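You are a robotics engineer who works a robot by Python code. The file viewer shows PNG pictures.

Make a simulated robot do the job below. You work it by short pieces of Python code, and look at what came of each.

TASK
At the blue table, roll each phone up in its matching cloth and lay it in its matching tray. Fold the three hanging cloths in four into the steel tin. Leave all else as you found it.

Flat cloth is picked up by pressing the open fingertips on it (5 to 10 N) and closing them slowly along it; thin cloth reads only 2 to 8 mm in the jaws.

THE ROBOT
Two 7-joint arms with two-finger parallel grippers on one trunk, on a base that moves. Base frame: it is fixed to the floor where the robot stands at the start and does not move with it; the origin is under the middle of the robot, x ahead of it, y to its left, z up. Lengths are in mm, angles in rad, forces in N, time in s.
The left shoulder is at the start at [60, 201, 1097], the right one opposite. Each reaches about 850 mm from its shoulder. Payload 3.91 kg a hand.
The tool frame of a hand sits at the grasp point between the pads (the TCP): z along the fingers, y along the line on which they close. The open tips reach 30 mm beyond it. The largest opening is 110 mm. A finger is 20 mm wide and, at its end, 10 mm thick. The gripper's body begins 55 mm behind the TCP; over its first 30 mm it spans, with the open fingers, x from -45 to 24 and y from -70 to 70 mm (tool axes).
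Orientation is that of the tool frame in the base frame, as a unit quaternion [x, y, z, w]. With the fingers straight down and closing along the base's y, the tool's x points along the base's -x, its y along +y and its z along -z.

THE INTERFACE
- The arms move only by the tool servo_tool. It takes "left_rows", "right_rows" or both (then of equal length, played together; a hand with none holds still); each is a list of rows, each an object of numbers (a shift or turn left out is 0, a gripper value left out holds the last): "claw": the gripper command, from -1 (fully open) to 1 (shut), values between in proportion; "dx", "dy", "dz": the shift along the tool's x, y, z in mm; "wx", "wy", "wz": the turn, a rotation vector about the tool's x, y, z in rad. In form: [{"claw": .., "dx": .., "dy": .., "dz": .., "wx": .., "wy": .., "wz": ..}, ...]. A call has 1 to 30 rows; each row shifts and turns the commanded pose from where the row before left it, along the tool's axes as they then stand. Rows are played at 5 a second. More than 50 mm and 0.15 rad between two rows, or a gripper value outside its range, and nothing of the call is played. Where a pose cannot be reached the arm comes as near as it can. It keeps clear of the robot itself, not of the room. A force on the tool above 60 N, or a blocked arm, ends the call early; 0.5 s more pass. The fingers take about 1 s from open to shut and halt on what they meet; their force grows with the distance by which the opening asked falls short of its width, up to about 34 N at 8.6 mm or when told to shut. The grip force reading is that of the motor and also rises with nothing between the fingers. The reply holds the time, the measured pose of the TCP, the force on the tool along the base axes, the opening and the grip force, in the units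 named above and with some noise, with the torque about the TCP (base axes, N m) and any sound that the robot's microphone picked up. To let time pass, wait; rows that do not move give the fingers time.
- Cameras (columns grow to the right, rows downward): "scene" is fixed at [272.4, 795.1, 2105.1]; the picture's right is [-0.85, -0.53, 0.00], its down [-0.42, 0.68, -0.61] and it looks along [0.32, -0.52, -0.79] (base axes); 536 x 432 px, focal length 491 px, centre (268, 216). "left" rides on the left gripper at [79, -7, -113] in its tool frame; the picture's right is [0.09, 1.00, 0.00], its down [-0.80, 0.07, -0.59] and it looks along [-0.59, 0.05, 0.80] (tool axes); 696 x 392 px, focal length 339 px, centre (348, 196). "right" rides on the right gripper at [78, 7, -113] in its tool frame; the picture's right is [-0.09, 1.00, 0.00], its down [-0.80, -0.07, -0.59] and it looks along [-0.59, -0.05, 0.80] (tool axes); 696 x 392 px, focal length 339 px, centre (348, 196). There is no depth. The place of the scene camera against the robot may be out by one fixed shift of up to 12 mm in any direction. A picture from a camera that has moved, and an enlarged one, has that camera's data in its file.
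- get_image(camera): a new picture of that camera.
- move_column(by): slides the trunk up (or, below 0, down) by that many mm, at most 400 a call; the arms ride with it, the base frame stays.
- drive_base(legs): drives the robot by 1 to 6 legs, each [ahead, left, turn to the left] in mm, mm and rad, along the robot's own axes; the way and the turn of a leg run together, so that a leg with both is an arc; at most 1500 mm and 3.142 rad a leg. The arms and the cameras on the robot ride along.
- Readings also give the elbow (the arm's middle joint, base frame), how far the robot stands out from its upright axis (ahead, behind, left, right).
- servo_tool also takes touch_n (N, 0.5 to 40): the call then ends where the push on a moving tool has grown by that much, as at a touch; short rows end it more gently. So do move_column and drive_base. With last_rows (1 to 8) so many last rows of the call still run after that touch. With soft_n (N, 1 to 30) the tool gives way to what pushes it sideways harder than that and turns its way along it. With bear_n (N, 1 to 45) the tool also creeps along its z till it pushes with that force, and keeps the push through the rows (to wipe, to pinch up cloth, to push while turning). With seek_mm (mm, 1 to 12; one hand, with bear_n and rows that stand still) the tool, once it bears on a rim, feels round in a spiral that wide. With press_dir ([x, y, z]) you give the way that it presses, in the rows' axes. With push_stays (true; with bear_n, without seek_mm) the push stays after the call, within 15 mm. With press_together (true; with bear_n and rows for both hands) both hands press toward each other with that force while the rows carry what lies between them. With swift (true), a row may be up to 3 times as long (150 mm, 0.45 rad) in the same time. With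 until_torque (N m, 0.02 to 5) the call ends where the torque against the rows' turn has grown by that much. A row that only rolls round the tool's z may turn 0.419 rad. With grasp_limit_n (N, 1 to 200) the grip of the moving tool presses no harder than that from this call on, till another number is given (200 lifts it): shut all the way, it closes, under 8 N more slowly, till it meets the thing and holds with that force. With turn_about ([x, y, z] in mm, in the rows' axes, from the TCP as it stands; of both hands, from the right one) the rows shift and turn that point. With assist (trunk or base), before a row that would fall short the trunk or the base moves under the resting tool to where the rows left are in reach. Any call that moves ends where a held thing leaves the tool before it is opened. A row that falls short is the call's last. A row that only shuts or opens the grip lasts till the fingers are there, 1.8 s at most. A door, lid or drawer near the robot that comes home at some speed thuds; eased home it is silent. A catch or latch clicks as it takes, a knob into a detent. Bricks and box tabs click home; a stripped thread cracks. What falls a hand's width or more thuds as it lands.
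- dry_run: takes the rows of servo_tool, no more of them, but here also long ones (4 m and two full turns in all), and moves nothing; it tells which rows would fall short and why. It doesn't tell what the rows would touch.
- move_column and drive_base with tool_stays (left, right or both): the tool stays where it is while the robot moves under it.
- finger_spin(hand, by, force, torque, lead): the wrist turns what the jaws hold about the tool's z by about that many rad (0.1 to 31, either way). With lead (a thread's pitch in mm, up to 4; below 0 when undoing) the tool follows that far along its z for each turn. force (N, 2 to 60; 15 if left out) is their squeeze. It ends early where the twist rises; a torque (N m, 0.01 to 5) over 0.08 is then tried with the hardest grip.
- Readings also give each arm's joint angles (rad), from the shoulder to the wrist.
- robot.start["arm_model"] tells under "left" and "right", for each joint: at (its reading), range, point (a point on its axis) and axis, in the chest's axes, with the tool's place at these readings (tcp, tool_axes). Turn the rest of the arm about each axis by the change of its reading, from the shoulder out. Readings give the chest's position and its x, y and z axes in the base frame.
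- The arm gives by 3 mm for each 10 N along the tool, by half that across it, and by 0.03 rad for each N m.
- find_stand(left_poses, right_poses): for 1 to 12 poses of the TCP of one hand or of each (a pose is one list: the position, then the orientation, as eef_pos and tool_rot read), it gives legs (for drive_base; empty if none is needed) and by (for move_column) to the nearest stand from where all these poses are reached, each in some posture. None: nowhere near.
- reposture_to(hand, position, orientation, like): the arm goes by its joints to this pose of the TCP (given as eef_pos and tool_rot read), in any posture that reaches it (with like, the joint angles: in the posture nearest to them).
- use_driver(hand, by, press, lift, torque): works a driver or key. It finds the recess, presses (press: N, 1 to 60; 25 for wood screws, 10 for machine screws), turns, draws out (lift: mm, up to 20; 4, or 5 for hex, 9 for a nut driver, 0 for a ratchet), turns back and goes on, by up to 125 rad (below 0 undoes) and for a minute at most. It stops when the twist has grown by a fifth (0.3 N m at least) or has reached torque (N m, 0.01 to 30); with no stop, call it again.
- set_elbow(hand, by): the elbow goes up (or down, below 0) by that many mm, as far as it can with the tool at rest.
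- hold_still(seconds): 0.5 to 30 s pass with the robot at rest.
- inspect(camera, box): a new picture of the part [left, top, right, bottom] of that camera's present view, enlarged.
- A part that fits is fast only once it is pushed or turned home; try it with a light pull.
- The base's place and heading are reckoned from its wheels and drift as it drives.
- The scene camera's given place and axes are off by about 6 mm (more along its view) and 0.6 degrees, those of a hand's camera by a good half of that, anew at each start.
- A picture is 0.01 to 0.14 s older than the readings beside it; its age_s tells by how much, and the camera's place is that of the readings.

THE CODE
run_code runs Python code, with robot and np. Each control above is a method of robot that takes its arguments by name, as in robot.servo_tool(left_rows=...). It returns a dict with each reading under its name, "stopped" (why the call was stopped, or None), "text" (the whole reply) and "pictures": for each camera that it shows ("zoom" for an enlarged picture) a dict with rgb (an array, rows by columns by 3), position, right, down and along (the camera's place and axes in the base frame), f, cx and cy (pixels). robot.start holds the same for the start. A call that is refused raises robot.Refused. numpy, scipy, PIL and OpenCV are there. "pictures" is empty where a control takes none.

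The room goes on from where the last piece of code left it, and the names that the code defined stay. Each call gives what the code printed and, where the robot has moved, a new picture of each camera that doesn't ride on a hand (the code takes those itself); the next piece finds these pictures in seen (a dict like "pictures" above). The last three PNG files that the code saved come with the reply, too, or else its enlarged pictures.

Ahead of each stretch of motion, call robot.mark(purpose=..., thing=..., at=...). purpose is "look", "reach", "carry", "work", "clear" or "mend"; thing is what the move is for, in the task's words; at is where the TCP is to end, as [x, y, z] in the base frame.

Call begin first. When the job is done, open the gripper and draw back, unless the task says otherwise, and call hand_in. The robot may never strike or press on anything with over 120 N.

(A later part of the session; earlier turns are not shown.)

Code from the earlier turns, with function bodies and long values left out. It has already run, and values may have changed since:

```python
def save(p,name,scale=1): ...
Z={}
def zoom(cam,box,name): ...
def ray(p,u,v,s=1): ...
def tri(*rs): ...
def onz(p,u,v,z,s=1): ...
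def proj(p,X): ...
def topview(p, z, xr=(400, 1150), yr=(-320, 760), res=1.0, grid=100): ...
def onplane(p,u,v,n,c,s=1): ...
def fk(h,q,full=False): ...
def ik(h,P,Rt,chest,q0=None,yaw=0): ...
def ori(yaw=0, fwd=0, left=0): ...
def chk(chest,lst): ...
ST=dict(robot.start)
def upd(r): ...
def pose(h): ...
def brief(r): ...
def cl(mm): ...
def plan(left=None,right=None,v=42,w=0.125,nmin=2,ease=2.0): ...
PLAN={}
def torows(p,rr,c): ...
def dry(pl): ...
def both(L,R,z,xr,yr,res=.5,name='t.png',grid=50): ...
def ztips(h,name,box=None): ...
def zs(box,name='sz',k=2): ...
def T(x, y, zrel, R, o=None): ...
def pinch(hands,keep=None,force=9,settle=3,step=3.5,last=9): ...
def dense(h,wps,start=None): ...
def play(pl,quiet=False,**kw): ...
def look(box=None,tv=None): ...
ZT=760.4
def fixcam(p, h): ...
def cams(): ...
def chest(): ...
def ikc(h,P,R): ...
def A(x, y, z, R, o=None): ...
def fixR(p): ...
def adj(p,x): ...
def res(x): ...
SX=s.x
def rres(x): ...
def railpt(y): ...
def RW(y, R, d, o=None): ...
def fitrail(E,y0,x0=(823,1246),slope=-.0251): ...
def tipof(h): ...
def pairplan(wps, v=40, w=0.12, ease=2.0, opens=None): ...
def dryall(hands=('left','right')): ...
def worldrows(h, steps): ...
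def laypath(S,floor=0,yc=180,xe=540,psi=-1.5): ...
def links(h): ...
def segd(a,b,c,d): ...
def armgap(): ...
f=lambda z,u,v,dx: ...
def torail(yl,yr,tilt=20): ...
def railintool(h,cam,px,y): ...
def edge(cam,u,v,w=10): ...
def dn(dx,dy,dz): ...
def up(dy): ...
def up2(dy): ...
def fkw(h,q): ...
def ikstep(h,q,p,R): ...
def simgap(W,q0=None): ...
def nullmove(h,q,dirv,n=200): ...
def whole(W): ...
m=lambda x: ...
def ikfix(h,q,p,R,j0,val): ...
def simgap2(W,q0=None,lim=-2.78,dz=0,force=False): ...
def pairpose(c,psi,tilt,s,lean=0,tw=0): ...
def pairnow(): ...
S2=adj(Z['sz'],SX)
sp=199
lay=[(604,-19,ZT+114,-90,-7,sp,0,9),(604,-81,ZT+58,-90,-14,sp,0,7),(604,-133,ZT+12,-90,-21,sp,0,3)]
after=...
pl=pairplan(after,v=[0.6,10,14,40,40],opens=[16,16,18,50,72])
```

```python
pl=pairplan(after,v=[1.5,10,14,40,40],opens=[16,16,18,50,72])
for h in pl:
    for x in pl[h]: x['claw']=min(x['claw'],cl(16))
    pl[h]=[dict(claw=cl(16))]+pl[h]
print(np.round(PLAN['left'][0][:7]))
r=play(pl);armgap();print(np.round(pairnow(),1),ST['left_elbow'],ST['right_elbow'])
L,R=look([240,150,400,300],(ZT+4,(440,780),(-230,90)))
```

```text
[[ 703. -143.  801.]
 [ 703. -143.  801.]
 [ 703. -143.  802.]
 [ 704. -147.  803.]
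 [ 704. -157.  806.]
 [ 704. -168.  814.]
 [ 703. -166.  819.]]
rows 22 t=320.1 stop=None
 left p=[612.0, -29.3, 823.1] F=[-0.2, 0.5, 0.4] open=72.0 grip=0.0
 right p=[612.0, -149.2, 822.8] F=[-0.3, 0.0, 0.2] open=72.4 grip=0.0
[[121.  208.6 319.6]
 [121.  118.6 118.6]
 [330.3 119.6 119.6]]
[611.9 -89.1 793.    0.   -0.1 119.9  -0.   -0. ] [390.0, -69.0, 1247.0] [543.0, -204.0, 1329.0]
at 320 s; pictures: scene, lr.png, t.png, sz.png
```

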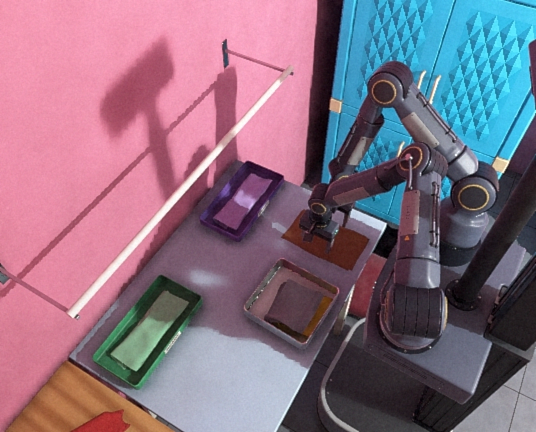

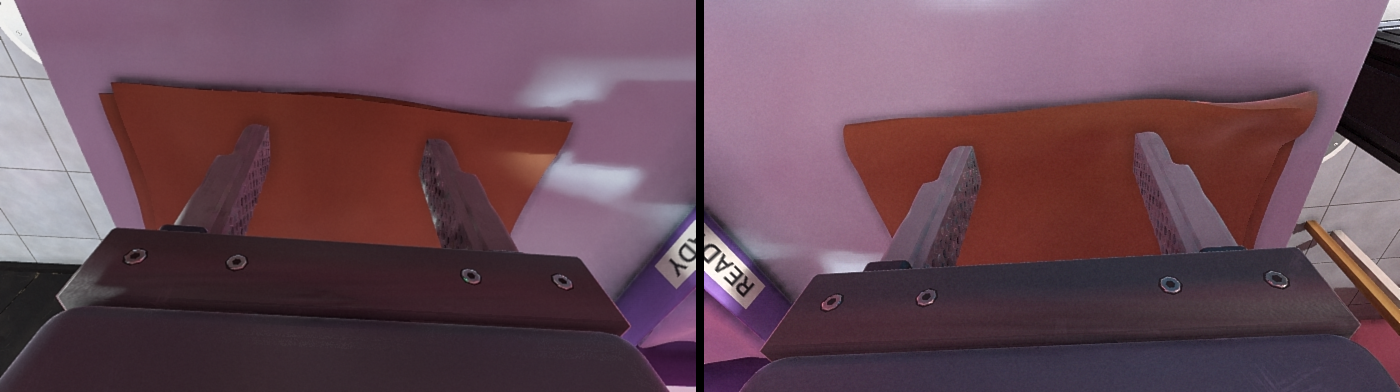

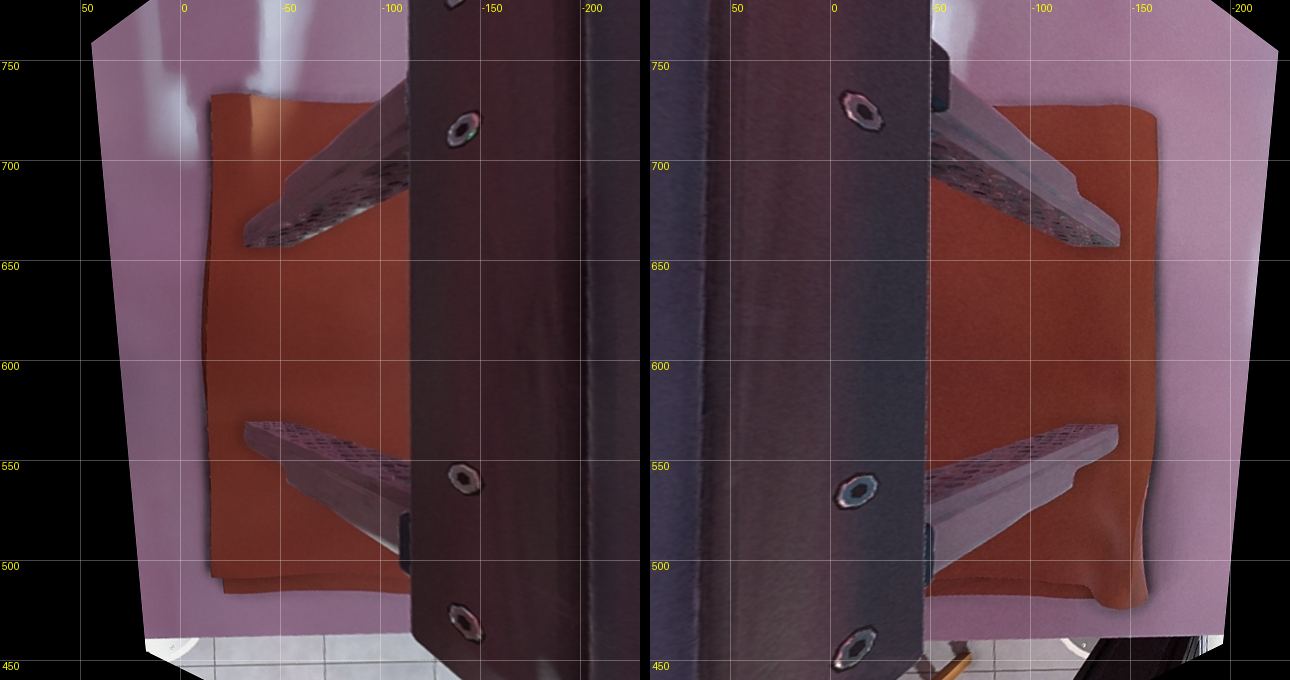

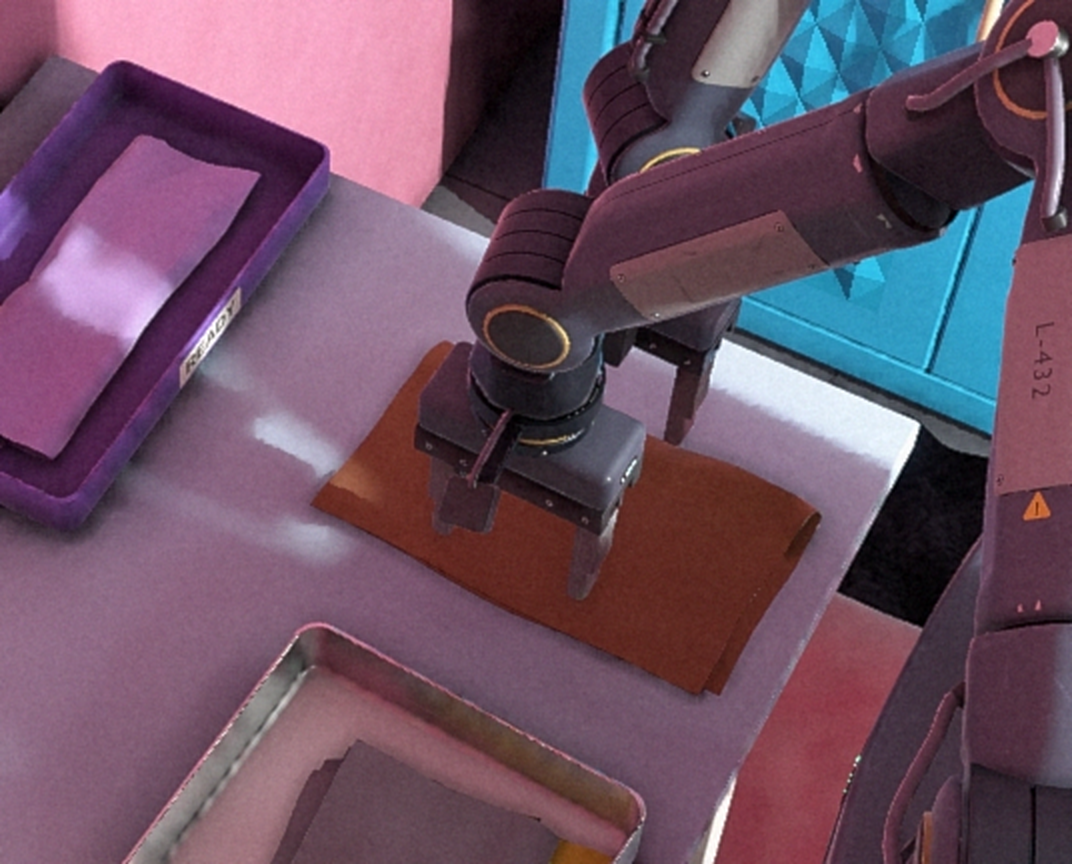

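```python
robot.mark(purpose='reach',thing='brown hanging cloth (middle line, for the second fold)',at=[612,-29,791])
pl=pairplan([(610.5,-88,ZT+4,-1.8,0,118,0,0)],v=14,opens=[72],ease=1.5)
r=play(pl);print(np.round(pairnow(),1))
r=pinch(['left','right'],keep=None,force=11,step=6,last=14)
L,R=look([240,150,400,300])
```

```text
rows 4 t=321.4 stop=None
 left p=[612.6, -28.7, 794.5] F=[-0.2, 0.4, 0.4] open=72.0 grip=0.1
 right p=[608.5, -147.2, 794.7] F=[0.0, -0.3, 0.1] open=72.4 grip=0.0
[610.7 -88.1 764.6  -2.    0.3 118.5   0.   -0. ]
rows 16 t=331.8 stop=None
 left p=[613.0, -29.6, 793.0] F=[0.3, -0.1, 10.4] open=4.8 grip=7.3
 right p=[609.0, -146.5, 792.0] F=[-0.1, 1.0, 10.8] open=8.8 grip=13.3
at 332 s; pictures: scene, lr.png, sz.png
```

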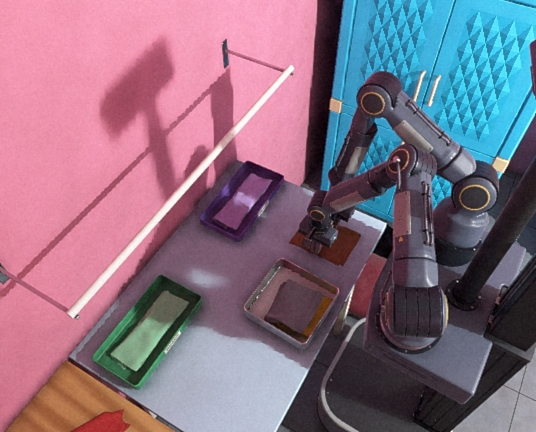

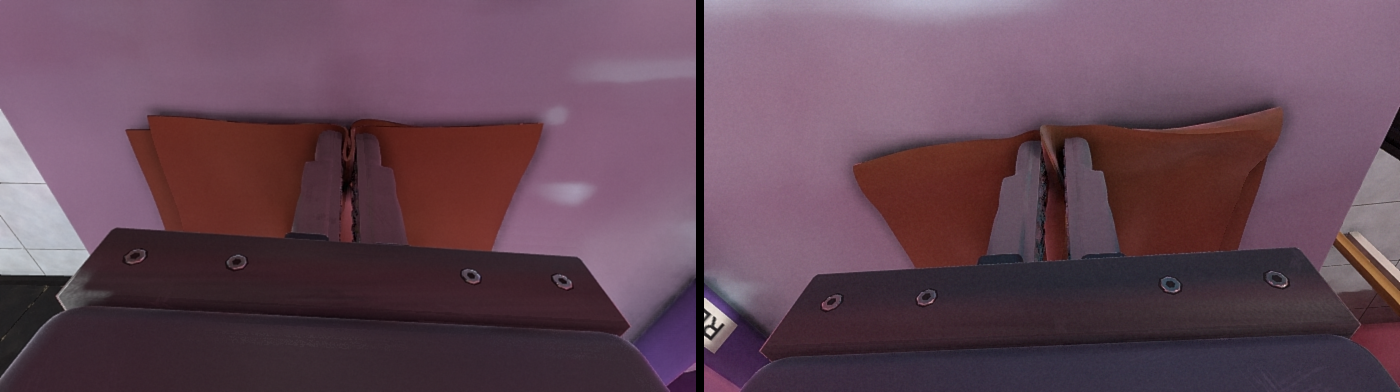

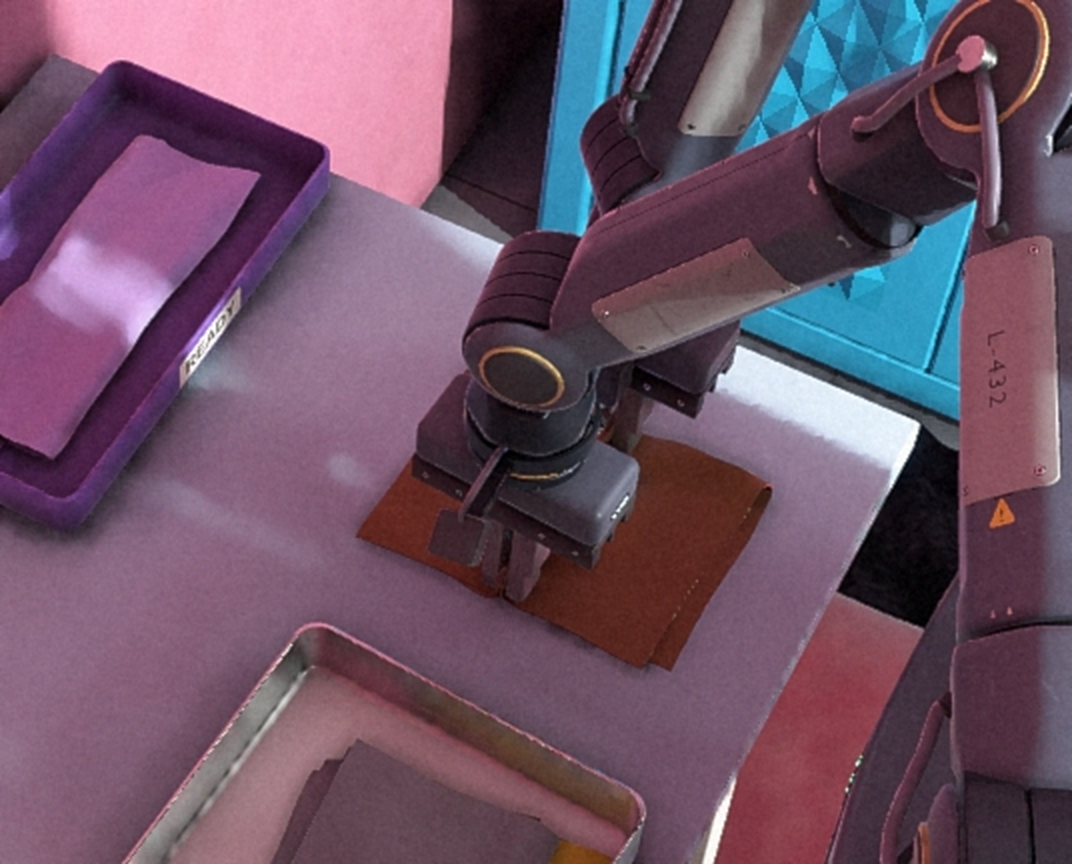

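```python
ztips('left','zl',[288,100,408,200]);ztips('right','zr',[288,100,408,200])
both(L,R,ZT+4,(440,780),(-230,90))
print(np.round(pairnow(),1))
```

```text
[611.1 -88.1 757.6  -2.    0.2 116.9   0.1   0.1]
at 332 s; pictures: zl.png, zr.png, t.png
```

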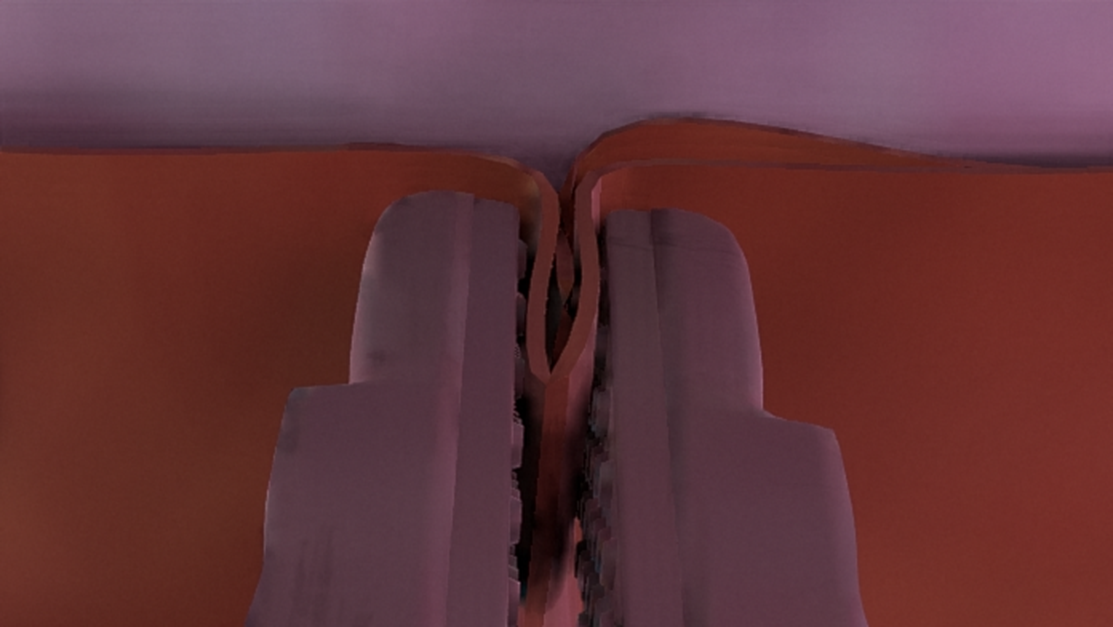

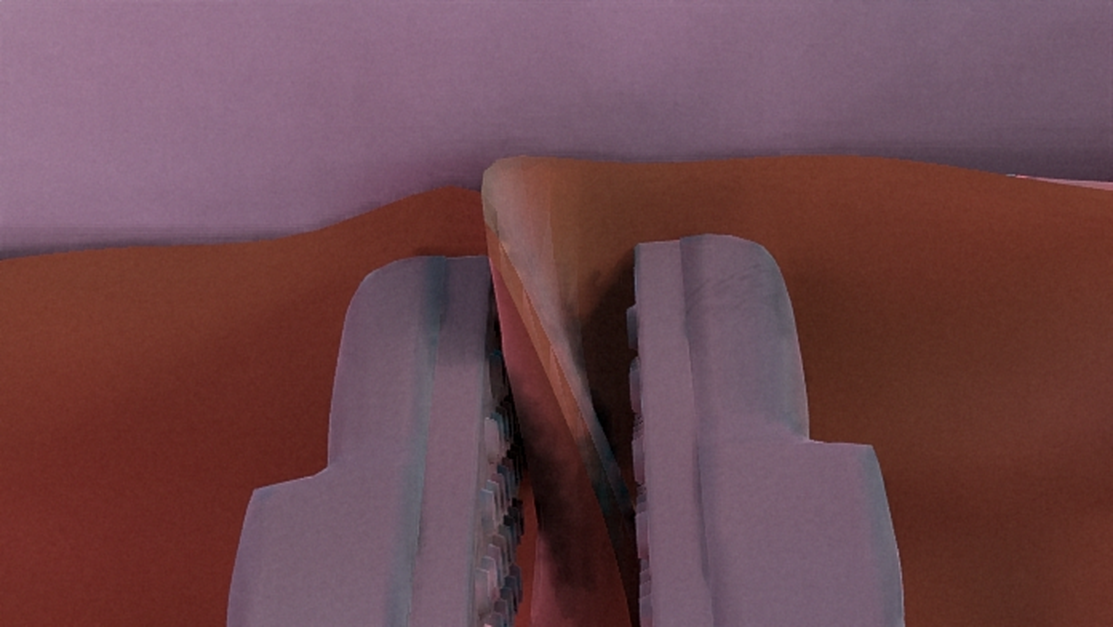

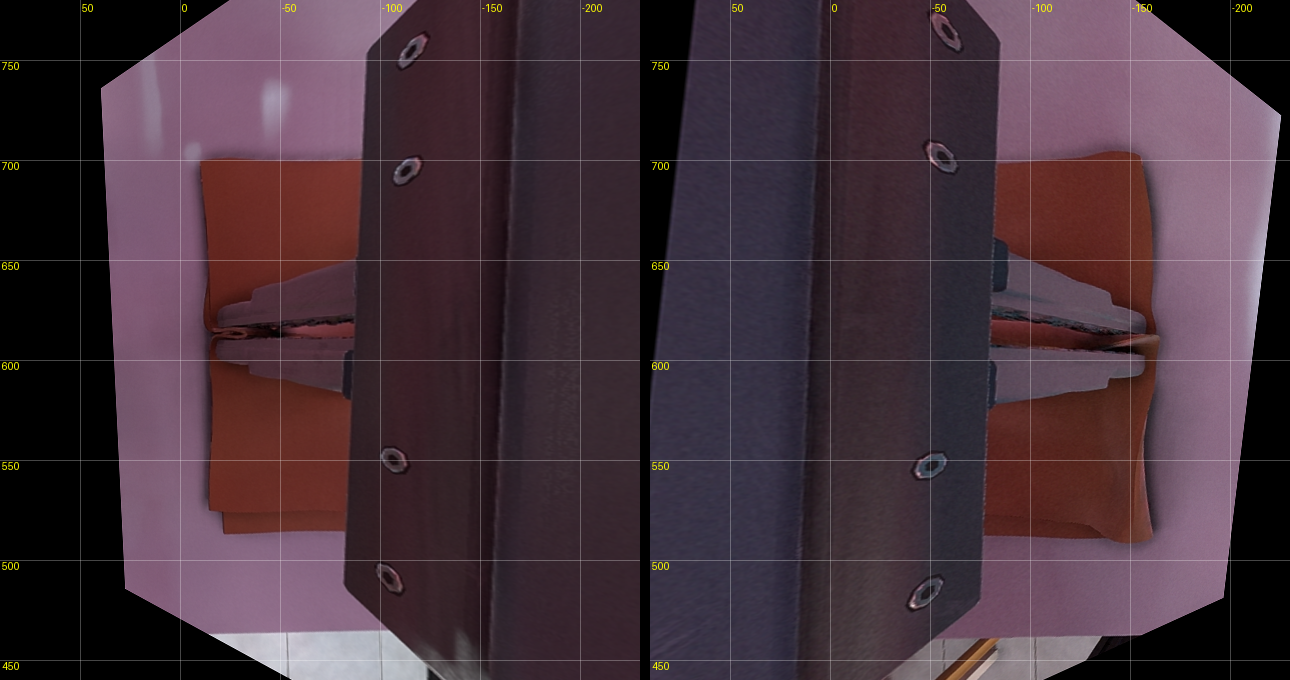

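```python
sp=118
go=[(611,-88,ZT+50,-2,0,sp,0,0),(630,-82,ZT+122,-2,1,sp,0,0),(710,-15,ZT+152,-1.5,4,sp,0,0),(738,100,ZT+136,-1.5,6,sp,0,0),(736,178,ZT+118,-1.5,6,sp,0,0)]
into=[(690,178,ZT+104,-1.5,8,sp,0,0),(632,178,ZT+90,-1.5,13,sp,0,0),(586,178,ZT+67,-1.5,18,sp,0,0),(554,178,ZT+43,-1.5,23,sp,0,0)]
simgap2(go+into);whole(go+into)
pl=pairplan(go,v=[16,22,30,30,26]);print(len(pl['left']));ok=dryall()
```

```text
[611. -88. 810.  -2.   0.] gap 117 [ 396.  -60. 1267.] [ 534. -207. 1342.] [-1.2  1.5 -0.9  1.6 -2.  -0.8  1.4] [-0.2  0.9 -0.2  2.  -0.7  0.3 -0.9]
[630. -82. 882.  -2.   1.] gap 117 [ 380.  -47. 1305.] [ 492. -230. 1386.] [-1.2  1.4 -1.   1.7 -2.1 -0.9  1.4] [-0.2  0.8 -0.1  2.  -0.6  0.5 -0.9]
[710. -15. 912.  -2.   4.] gap 116 [ 436.  -12. 1312.] [ 512. -195. 1371.] [-1.   1.3 -1.1  1.5 -2.2 -0.9  1.3] [-0.3  0.9 -0.   1.7 -0.5  0.7 -0.9]
[738. 100. 896.  -2.   6.] gap 109 [ 492.   46. 1317.] [ 535. -115. 1334.] [-0.8  1.3 -1.1  1.6 -2.2 -0.8  1. ] [-0.4  1.1 -0.   1.4 -0.5  0.8 -0.8]
[736. 178. 878.  -2.   6.] gap 104 [ 525.   94. 1315.] [ 538.  -60. 1301.] [-0.6  1.2 -1.1  1.6 -2.2 -0.8  0.8] [-0.5  1.2  0.   1.2 -0.5  0.9 -0.7]
[690. 178. 864.  -2.   8.] gap 106 [ 513.  102. 1337.] [ 518.  -47. 1322.] [-0.6  1.1 -1.   1.8 -2.1 -0.6  0.7] [-0.6  1.2 -0.1  1.4 -0.5  0.7 -0.5]
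[632. 178. 850.  -2.  13.] gap 116 [ 505.  180. 1376.] [ 474.   -7. 1345.] [-0.5  0.9 -0.7  2.1 -1.6 -0.2  0.1] [-0.8  1.2 -0.2  1.7 -0.6  0.4 -0.3]
[586. 178. 827.  -2.  18.] gap 65 [ 517.  100. 1330.] [ 413.   53. 1339.] [-0.6  1.2 -0.9  2.3 -0.8 -0.6 -0.6] [-1.1  1.3 -0.4  1.8 -0.6  0.2 -0.1]
[554. 178. 803.  -2.  23.] gap 33 [ 533.   59. 1265.] [ 340.  107. 1307.] [-0.6  1.4 -0.9  2.4 -0.5 -0.9 -0.7] [-1.3  1.4 -0.5  1.9 -0.5  0.1  0.1]
rows per leg 3
every row is in reach
20
every row is in reach
at 332 s; pictures: scene
```

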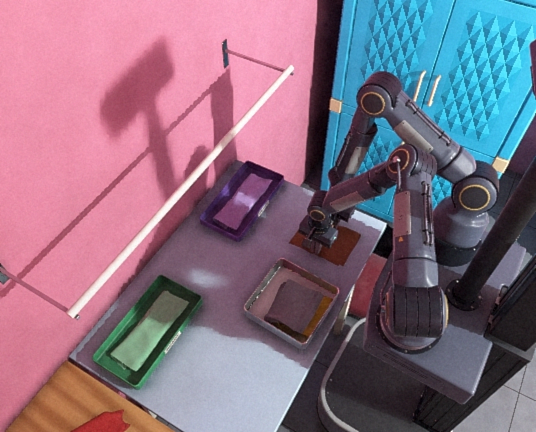

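```python
robot.mark(purpose='carry',thing='brown cloth, folded in four',at=[734,237,908])
r=play(pl);armgap();print(np.round(pairnow(),1),ST['left_elbow'],ST['right_elbow'],np.round(ST['left_joint angles'],2),np.round(ST['right_joint angles'],2))
L,R=look([190,220,360,360],(ZT+20,(440,800),(40,320)))
```

```text
rows 20 t=336.9 stop=None
 left p=[733.0, 238.2, 908.7] F=[-0.1, 0.1, -0.1] open=4.8 grip=6.4
 right p=[730.6, 118.8, 908.6] F=[-0.4, 0.3, 0.1] open=3.2 grip=34.1
[[155.6 137.1 275.1]
 [155.6 104.6 104.6]
 [394.8 119.4 118.5]]
[734.9 178.4 878.8  -1.    6.  119.4   0.   -0.2] [522.0, 94.0, 1317.0] [537.0, -61.0, 1304.0] [-0.6  1.2 -1.1  1.6 -2.1 -0.8  0.8] [-0.6  1.2  0.   1.2 -0.5  0.8 -0.7]
at 337 s; pictures: scene, lr.png, t.png, sz.png
```

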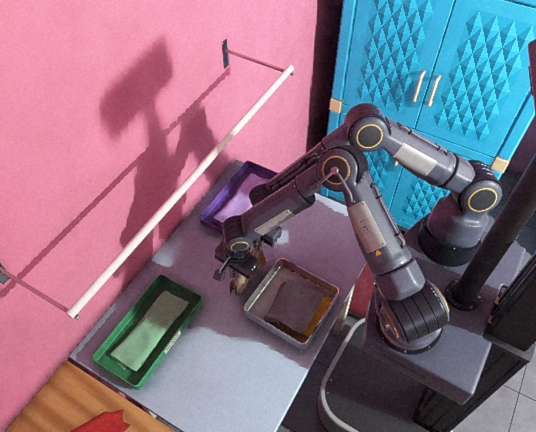

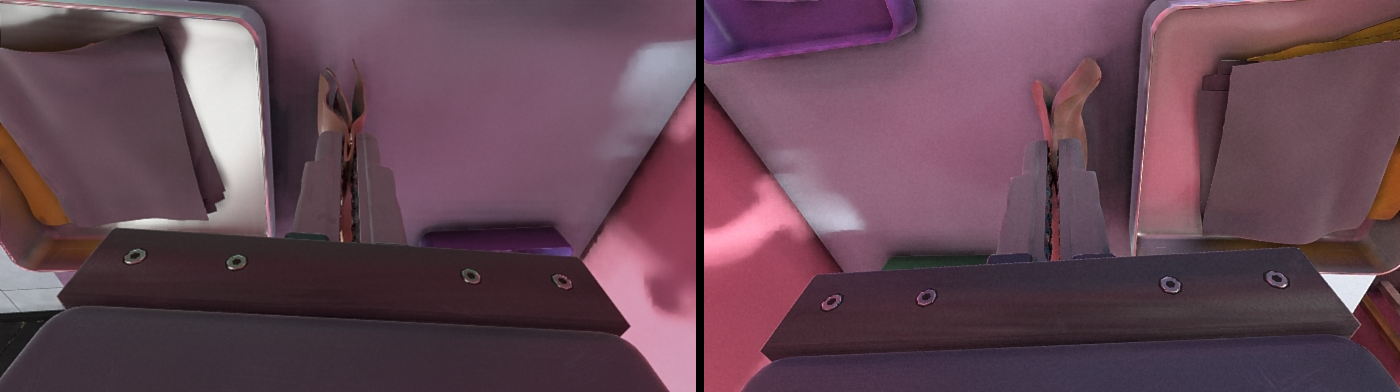

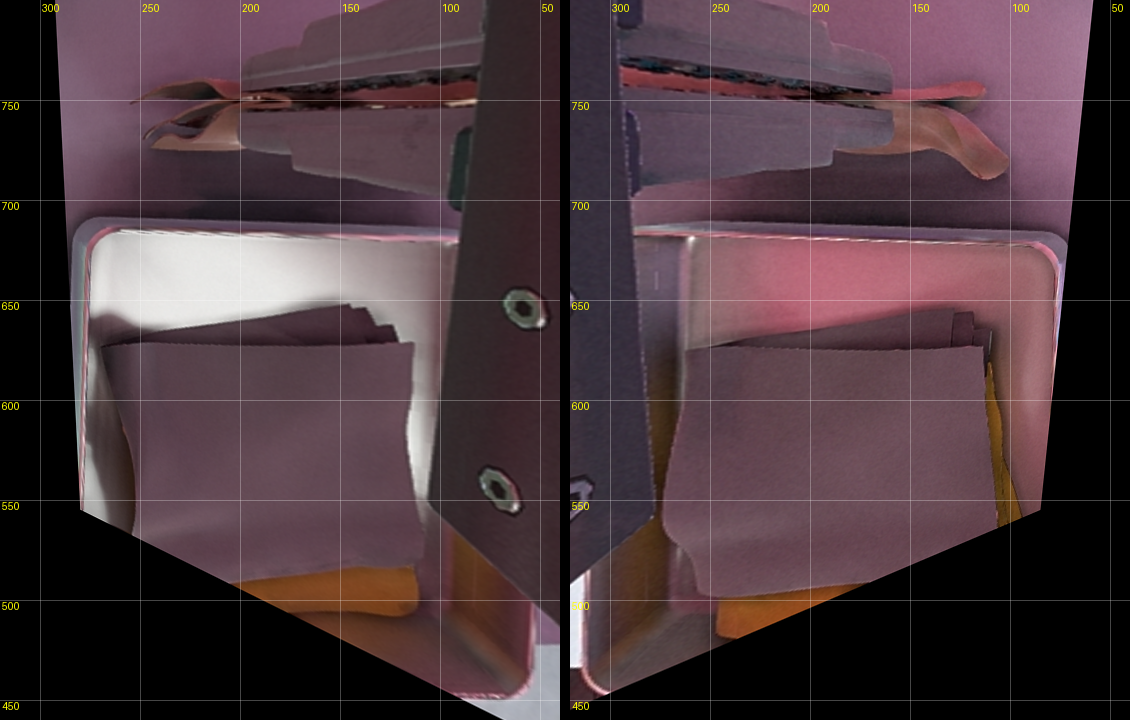

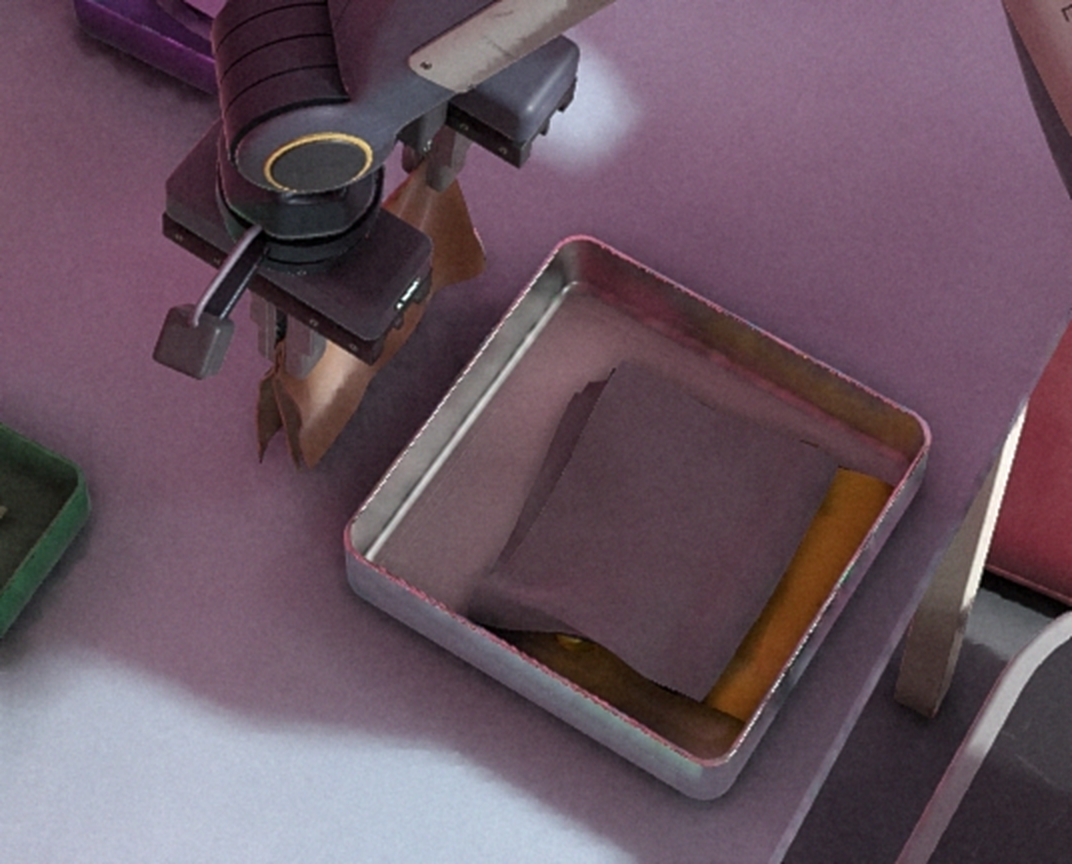

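```python
def mk(sp,lean=0,k=1):
    return [(690,179,ZT+105,-1.5,8,sp,lean*.4,0),(632,180,ZT+91,-1.5,13*k,sp,lean*.8,0),(586,181,ZT+69,-1.5,18*k,sp,lean,0),(554,181,ZT+46,-1.5,23*k,sp,lean,0)]
def rel(sp,lean=0,k=1):
    return [(540,181,ZT+54,-1.5,14*k,sp,lean,0),(540,181,ZT+85,-1.5,8,sp+6,lean,0),(560,181,ZT+170,0,5,sp+50,0,0)]
for s_ in(118,110,104):
    print('spacing',s_);whole(mk(s_)+rel(s_))
pl=pairplan(mk(118),v=[24,22,18,14]);print(len(pl['left']));dryall()
q1={h:np.array(ST[h+'_joint angles']) for h in('left','right')}
print('as it is');simgap2(mk(118)+rel(118))
print('lean 4');simgap2(mk(118,4)+rel(118,4))
q1['left']=ikfix('left',q1['left'],*pose('left'),4,-2.75)
print('raised',np.round(fkw('left',q1['left'])[2][1]));simgap2(mk(118)+rel(118),q1);
```

```text
spacing 118
rows per leg 4
every row is in reach
spacing 110
rows per leg 4
every row is in reach
spacing 104
rows per leg 4
every row is in reach
13
every row is in reach
as it is
[690. 179. 865.  -2.   8.] gap 105 [ 513.  101. 1337.] [ 520.  -47. 1323.] [-0.6  1.1 -1.   1.8 -2.  -0.6  0.7] [-0.6  1.2 -0.   1.4 -0.5  0.7 -0.5]
[632. 180. 851.  -2.  13.] gap 115 [ 506.  177. 1377.] [ 475.   -6. 1345.] [-0.5  0.9 -0.7  2.1 -1.6 -0.2  0.1] [-0.8  1.2 -0.2  1.7 -0.6  0.5 -0.3]
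[586. 181. 829.  -2.  18.] gap 68 [ 518.  104. 1333.] [ 414.   53. 1341.] [-0.6  1.2 -0.9  2.3 -0.8 -0.6 -0.6] [-1.1  1.2 -0.3  1.8 -0.6  0.2 -0. ]
[554. 181. 806.  -2.  23.] gap 35 [ 535.   64. 1268.] [ 341.  107. 1310.] [-0.6  1.4 -0.9  2.4 -0.5 -0.9 -0.8] [-1.3  1.4 -0.5  1.9 -0.5  0.1  0.1]
[540. 181. 814.  -2.  14.] gap 58 [ 526.   92. 1313.] [ 407.   60. 1339.] [-0.6  1.2 -0.9  2.4 -0.8 -0.6 -0.6] [-1.1  1.3 -0.3  1.9 -0.6  0.2  0. ]
[540. 181. 845.  -2.   8.] gap 120 [ 499.  163. 1379.] [ 447.    5. 1362.] [-0.5  0.9 -0.8  2.4 -1.2 -0.3 -0.4] [-0.9  1.1 -0.1  1.9 -0.6  0.4 -0.1]
[560. 181. 930.   0.   5.] gap 154 [ 427.  139. 1427.] [ 453.  -81. 1406.] [-0.8  0.8 -1.2  2.3 -2.3 -0.5  0.6] [-0.8  0.9  0.   1.9 -0.5  0.7 -0.4]
lean 4
[690. 179. 865.  -2.   8.] gap 117 [ 515.  110. 1340.] [ 521.  -53. 1325.] [-0.6  1.1 -1.   1.8 -2.  -0.6  0.6] [-0.6  1.2 -0.   1.4 -0.5  0.7 -0.5]
[632. 180. 851.  -2.  13.] gap 121 [ 508.  187. 1376.] [ 478.  -14. 1349.] [-0.4  0.9 -0.7  2.1 -1.6 -0.3  0. ] [-0.8  1.1 -0.2  1.7 -0.6  0.4 -0.3]
[586. 181. 829.  -2.  18.] gap 104 [ 527.  145. 1343.] [ 413.   52. 1343.] [-0.5  1.1 -0.8  2.3 -0.9 -0.6 -0.7] [-1.1  1.2 -0.4  1.9 -0.6  0.1 -0.1]
[554. 181. 806.  -2.  23.] gap 66 [ 552.  111. 1283.] [ 337.  109. 1309.] [-0.5  1.3 -0.9  2.4 -0.6 -0.9 -0.9] [-1.4  1.4 -0.5  2.  -0.5 -0.1  0.1]
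[540. 181. 814.  -2.  14.] gap 94 [ 537.  134. 1324.] [ 405.   59. 1341.] [-0.5  1.1 -0.8  2.4 -0.8 -0.6 -0.7] [-1.1  1.3 -0.3  1.9 -0.6  0.1 -0. ]
[540. 181. 845.  -2.   8.] gap 128 [ 502.  200. 1384.] [ 449.   -2. 1366.] [-0.4  0.9 -0.7  2.3 -1.2 -0.3 -0.4] [-0.9  1.1 -0.2  1.9 -0.6  0.3 -0.1]
[560. 181. 930.   0.   5.] gap 153 [ 427.  137. 1426.] [ 454.  -81. 1406.] [-0.8  0.8 -1.2  2.3 -2.2 -0.5  0.6] [-0.8  0.9  0.   1.9 -0.5  0.7 -0.3]
raised [ 525.  186. 1357.]
[690. 179. 865.  -2.   8.] gap 117 [ 514.  197. 1371.] [ 520.  -47. 1323.] [-0.4  0.9 -0.6  1.8 -2.7 -0.4  1.2] [-0.6  1.2 -0.   1.4 -0.5  0.7 -0.5]
[632. 180. 851.  -2.  13.] gap 118 [ 504.  239. 1383.] [ 475.   -6. 1345.] [-0.3  0.8 -0.5  2.1 -2.7 -0.   1.1] [-0.8  1.2 -0.2  1.7 -0.6  0.5 -0.3]
[586. 181. 829.  -2.  18.] gap 118 [ 516.  299. 1360.] [ 414.   53. 1341.] [-0.   0.8 -0.2  2.3 -2.8  0.4  1. ] [-1.1  1.2 -0.3  1.8 -0.6  0.2 -0. ]
[554. 181. 806.  -2.  23.] gap 118 [ 522.  393. 1290.] [ 341.  107. 1310.] [ 0.4  1.   0.1  2.4 -2.8  0.8  0.8] [-1.3  1.4 -0.5  1.9 -0.5  0.1  0.1]
[540. 181. 814.  -2.  14.] gap 118 [ 515.  361. 1329.] [ 407.   60. 1339.] [ 0.2  0.9  0.   2.4 -2.5  0.5  0.7] [-1.1  1.3 -0.3  1.9 -0.6  0.2  0. ]
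[540. 181. 845.  -2.   8.] gap 124 [ 492.  296. 1385.] [ 447.    5. 1362.] [-0.1  0.7 -0.3  2.4 -2.2  0.2  0.4] [-0.9  1.1 -0.1  1.9 -0.6  0.4 -0.1]
[560. 181. 930.   0.   5.] gap 153 [ 428.  134. 1425.] [ 453.  -81. 1406.] [-0.8  0.8 -1.2  2.3 -2.2 -0.5  0.6] [-0.8  0.9  0.   1.9 -0.5  0.7 -0.4]
at 337 s; pictures: scene
```

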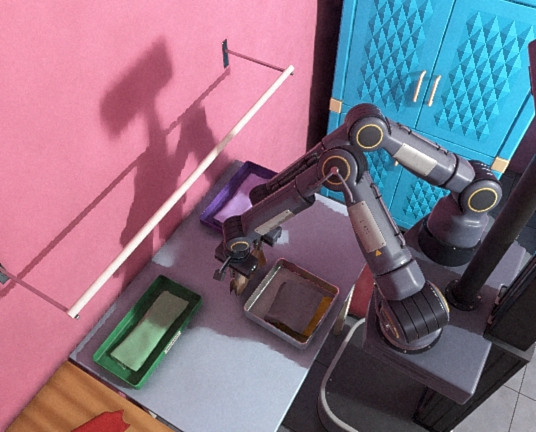

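```python
robot.mark(purpose='carry',thing='brown cloth, folded in four',at=[542,240,834])
r=robot.set_elbow(hand='left',by=38);upd(r);brief(r);armgap()
print(np.round(pairnow(),1),ST['left_elbow'],ST['right_elbow'],np.round(ST['left_joint angles'],2))
simgap2(mk(118)+rel(118),lim=-2.84)
pl=pairplan(mk(118),v=[24,22,18,14]);print(len(pl['left']));ok=dryall()
```

```text
t=338.4 stop=None
 left p=[733.2, 238.5, 908.7] F=[-0.1, 0.0, -0.2] open=4.8 grip=6.4
 right p=[730.6, 119.0, 908.7] F=[-0.3, 0.4, 0.1] open=3.2 grip=34.2
[[226.6 207.3 302.5]
 [226.6 115.  115. ]
 [395.  119.5 118.9]]
[735.  178.6 878.9  -1.2   6.  119.5   0.   -0. ] [522.0, 160.0, 1351.0] [537.0, -61.0, 1304.0] [-0.5  1.  -0.8  1.6 -2.6 -0.6  1.1]
[690. 179. 865.  -2.   8.] gap 115 [ 514.  174. 1367.] [ 520.  -47. 1323.] [-0.5  1.  -0.7  1.8 -2.5 -0.4  1. ] [-0.6  1.2 -0.   1.4 -0.5  0.7 -0.5]
[632. 180. 851.  -2.  13.] gap 118 [ 504.  236. 1383.] [ 475.   -7. 1345.] [-0.3  0.8 -0.5  2.1 -2.5 -0.   0.8] [-0.8  1.2 -0.2  1.7 -0.6  0.5 -0.3]
[586. 181. 829.  -2.  18.] gap 118 [ 512.  321. 1355.] [ 414.   53. 1341.] [ 0.1  0.8 -0.1  2.3 -2.6  0.4  0.8] [-1.1  1.2 -0.3  1.8 -0.6  0.2 -0. ]
[554. 181. 806.  -2.  23.] gap 118 [ 530.  370. 1300.] [ 341.  107. 1310.] [ 0.3  0.9  0.   2.4 -2.8  0.7  0.9] [-1.3  1.4 -0.5  1.9 -0.6  0.1  0.1]
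[540. 181. 814.  -2.  14.] gap 118 [ 520.  339. 1337.] [ 407.   59. 1339.] [ 0.2  0.9 -0.1  2.4 -2.6  0.5  0.8] [-1.1  1.3 -0.3  1.9 -0.6  0.2  0. ]
[540. 181. 845.  -2.   8.] gap 124 [ 493.  279. 1388.] [ 447.    4. 1362.] [-0.2  0.7 -0.3  2.4 -2.4  0.1  0.6] [-0.9  1.1 -0.1  1.9 -0.6  0.4 -0.1]
[560. 181. 930.   0.   5.] gap 160 [ 422.  167. 1436.] [ 453.  -81. 1406.] [-0.8  0.7 -1.1  2.3 -2.4 -0.5  0.8] [-0.8  0.9  0.   1.9 -0.5  0.7 -0.4]
13
every row is in reach
at 338 s; pictures: scene
```

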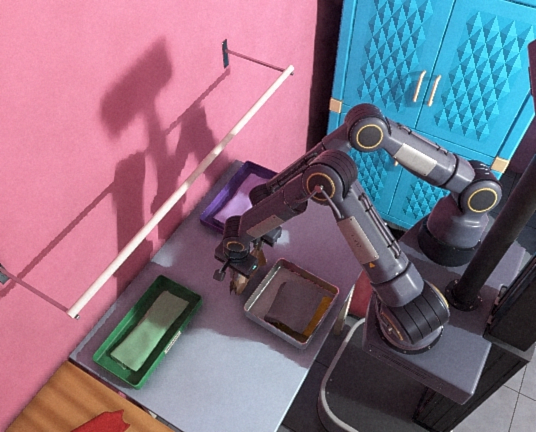

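```python
r=play(pl);armgap();print(np.round(pairnow(),1),ST['left_elbow'],ST['right_elbow'])
L,R=look([220,240,360,360],(ZT+30,(440,720),(40,320)))
```

```text
rows 13 t=341.4 stop=None
 left p=[544.0, 240.0, 834.0] F=[0.1, 0.5, 0.0] open=4.8 grip=6.6
 right p=[540.8, 121.9, 833.2] F=[-0.6, 0.0, -0.2] open=3.2 grip=34.1
[[207.4 163.7 245.9]
 [300.6 118.2 118.2]
 [339.4 118.2 118.2]]
[554.1 180.6 806.   -1.5  23.  118.1   0.   -0.1] [520.0, 392.0, 1291.0] [339.0, 107.0, 1310.0]
at 341 s; pictures: scene, lr.png, t.png, sz.png
```

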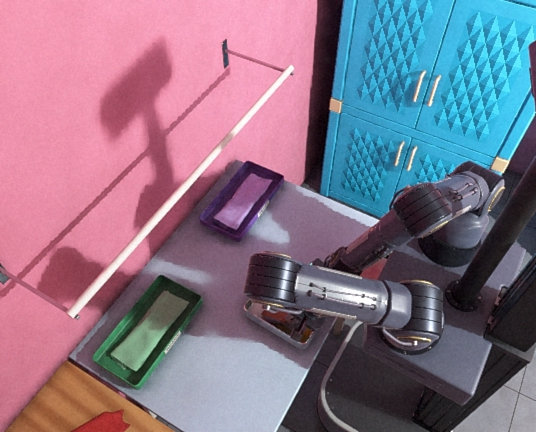

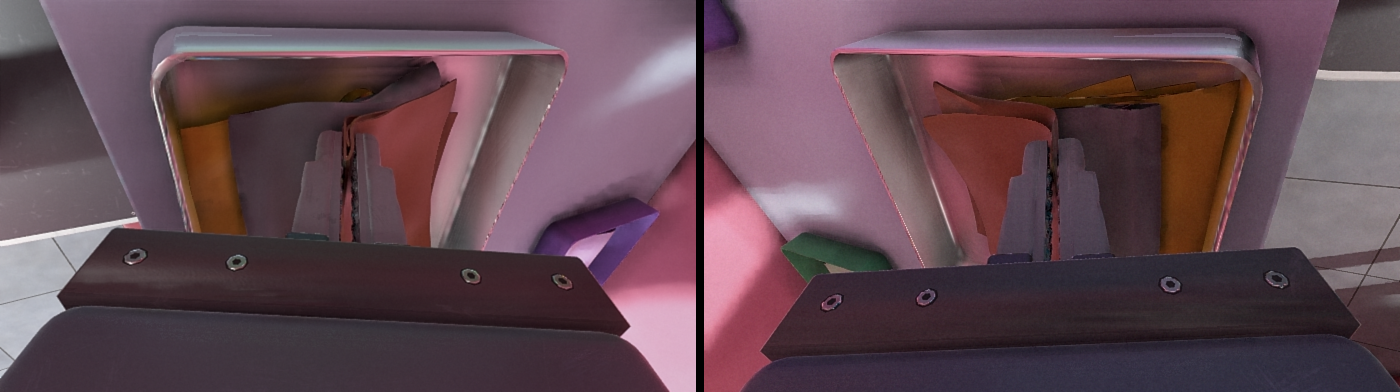

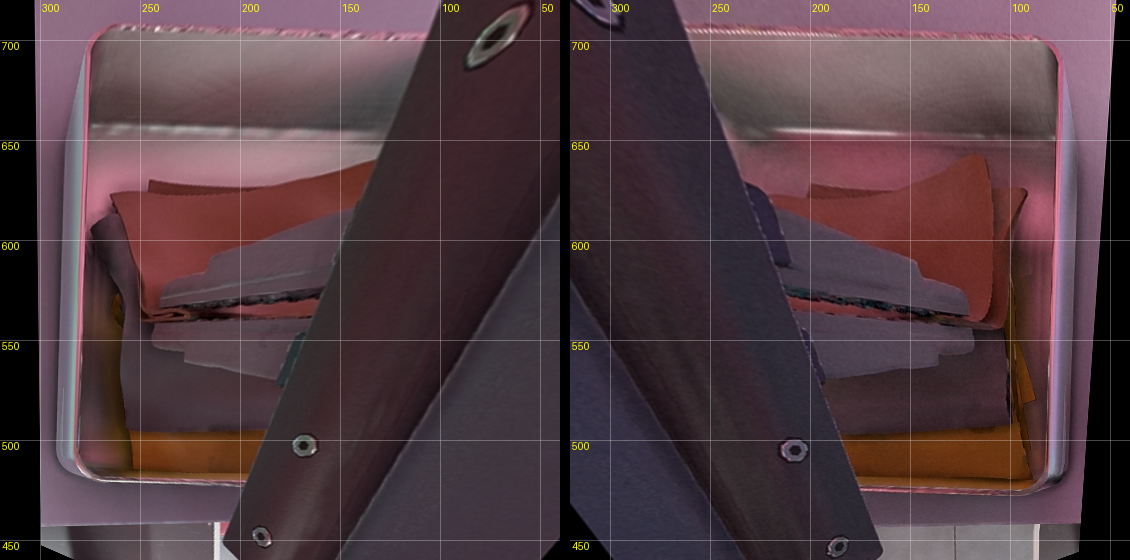

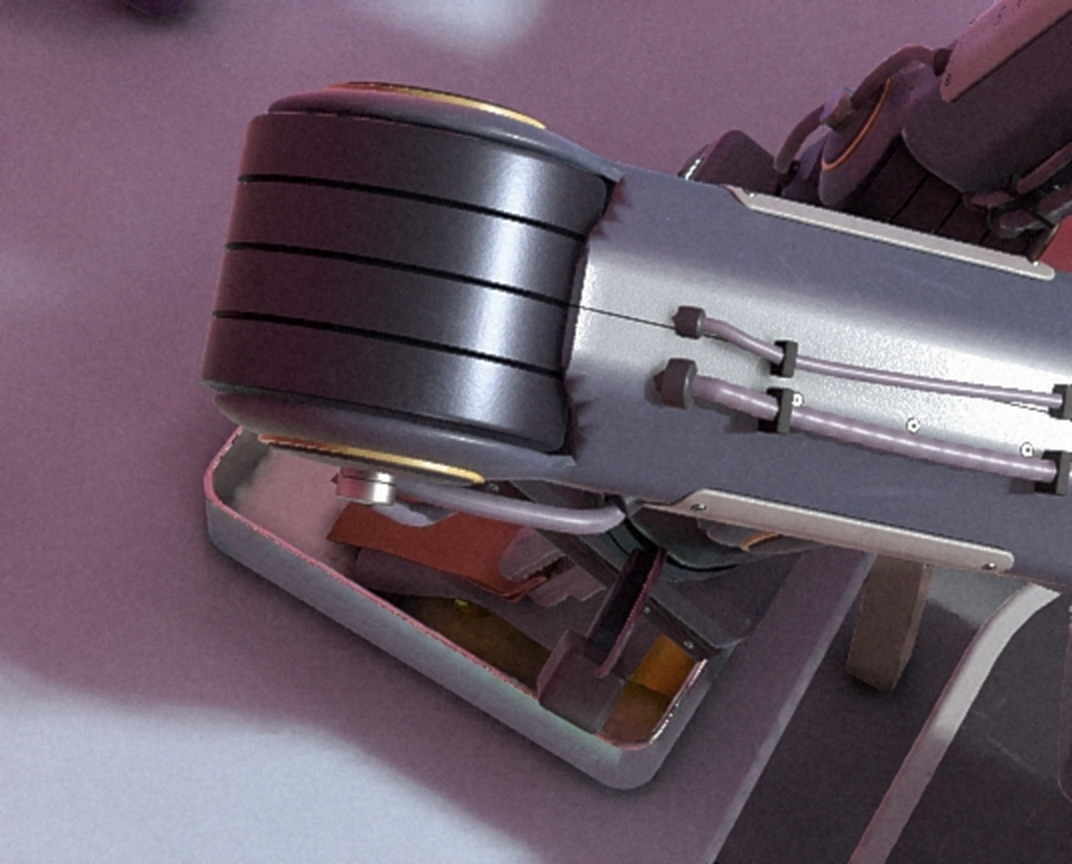

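```python
robot.mark(purpose='clear',thing='brown cloth in the steel tin',at=[585,265,965])
out=[(550,181,ZT+41,-1.5,22,118,0,0),(532,181,ZT+46,-1.5,15,118,0,0),(524,181,ZT+62,-1.5,10,118,0,0),(540,180,ZT+110,-1,6,130,0,0),(588,178,ZT+175,0,4,176,0,0)]
simgap2(out,lim=-2.84)
pl=pairplan(out,v=[4,9,14,30,36],opens=[16,16,20,40,70],ease=1.5)
for h in pl:
    for x in pl[h]: x['claw']=min(x['claw'],cl(16))
print(len(pl['left']),np.round(PLAN['left'][0][:9]))
if dryall():
    for h in pl: pl[h]=[dict(claw=cl(16))]+pl[h]
    r=play(pl);armgap();print(np.round(pairnow(),1))
    L,R=look([220,240,360,360],(ZT+30,(440,720),(40,320)))
```

```text
[550. 181. 801.  -2.  22.] gap 118 [ 524.  392. 1286.] [ 346.  107. 1309.] [ 0.4  1.   0.1  2.4 -2.8  0.8  0.8] [-1.3  1.4 -0.5  1.9 -0.6  0.1  0.1]
[532. 181. 806.  -2.  15.] gap 118 [ 519.  372. 1313.] [ 391.   74. 1331.] [ 0.3  0.9  0.1  2.4 -2.6  0.6  0.7] [-1.2  1.3 -0.3  1.9 -0.6  0.2  0. ]
[524. 181. 822.  -2.  10.] gap 118 [ 508.  343. 1348.] [ 424.   39. 1349.] [ 0.2  0.8 -0.   2.4 -2.4  0.4  0.6] [-1.   1.2 -0.2  1.9 -0.6  0.3 -0. ]
[540. 180. 870.  -1.   6.] gap 129 [ 470.  205. 1410.] [ 454.  -24. 1377.] [-0.5  0.8 -0.7  2.3 -1.9 -0.1  0.3] [-0.9  1.  -0.1  1.9 -0.6  0.5 -0.2]
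[588. 178. 935.   0.   4.] gap 156 [ 438.  122. 1412.] [ 467.  -95. 1399.] [-0.8  0.9 -1.2  2.2 -2.3 -0.6  0.7] [-0.7  0.9  0.   1.8 -0.5  0.7 -0.4]
11 [[544. 240. 834.]
 [544. 240. 832.]
 [541. 240. 830.]
 [536. 240. 830.]
 [528. 240. 834.]
 [522. 240. 842.]
 [521. 240. 858.]
 [531. 243. 884.]
 [543. 247. 910.]]
every row is in reach
rows 12 t=344.8 stop=None
 left p=[584.5, 265.2, 965.7] F=[0.0, 0.5, 0.2] open=70.0 grip=0.0
 right p=[585.8, 89.9, 966.0] F=[-0.2, -0.2, 0.0] open=69.6 grip=0.2
[[218.7 190.2 252.6]
 [218.7 155.2 155.2]
 [438.  174.7 174.7]]
[587.2 177.6 935.9   0.4   4.  175.3  -0.    0.1]
at 345 s; pictures: scene, lr.png, t.png, sz.png
```

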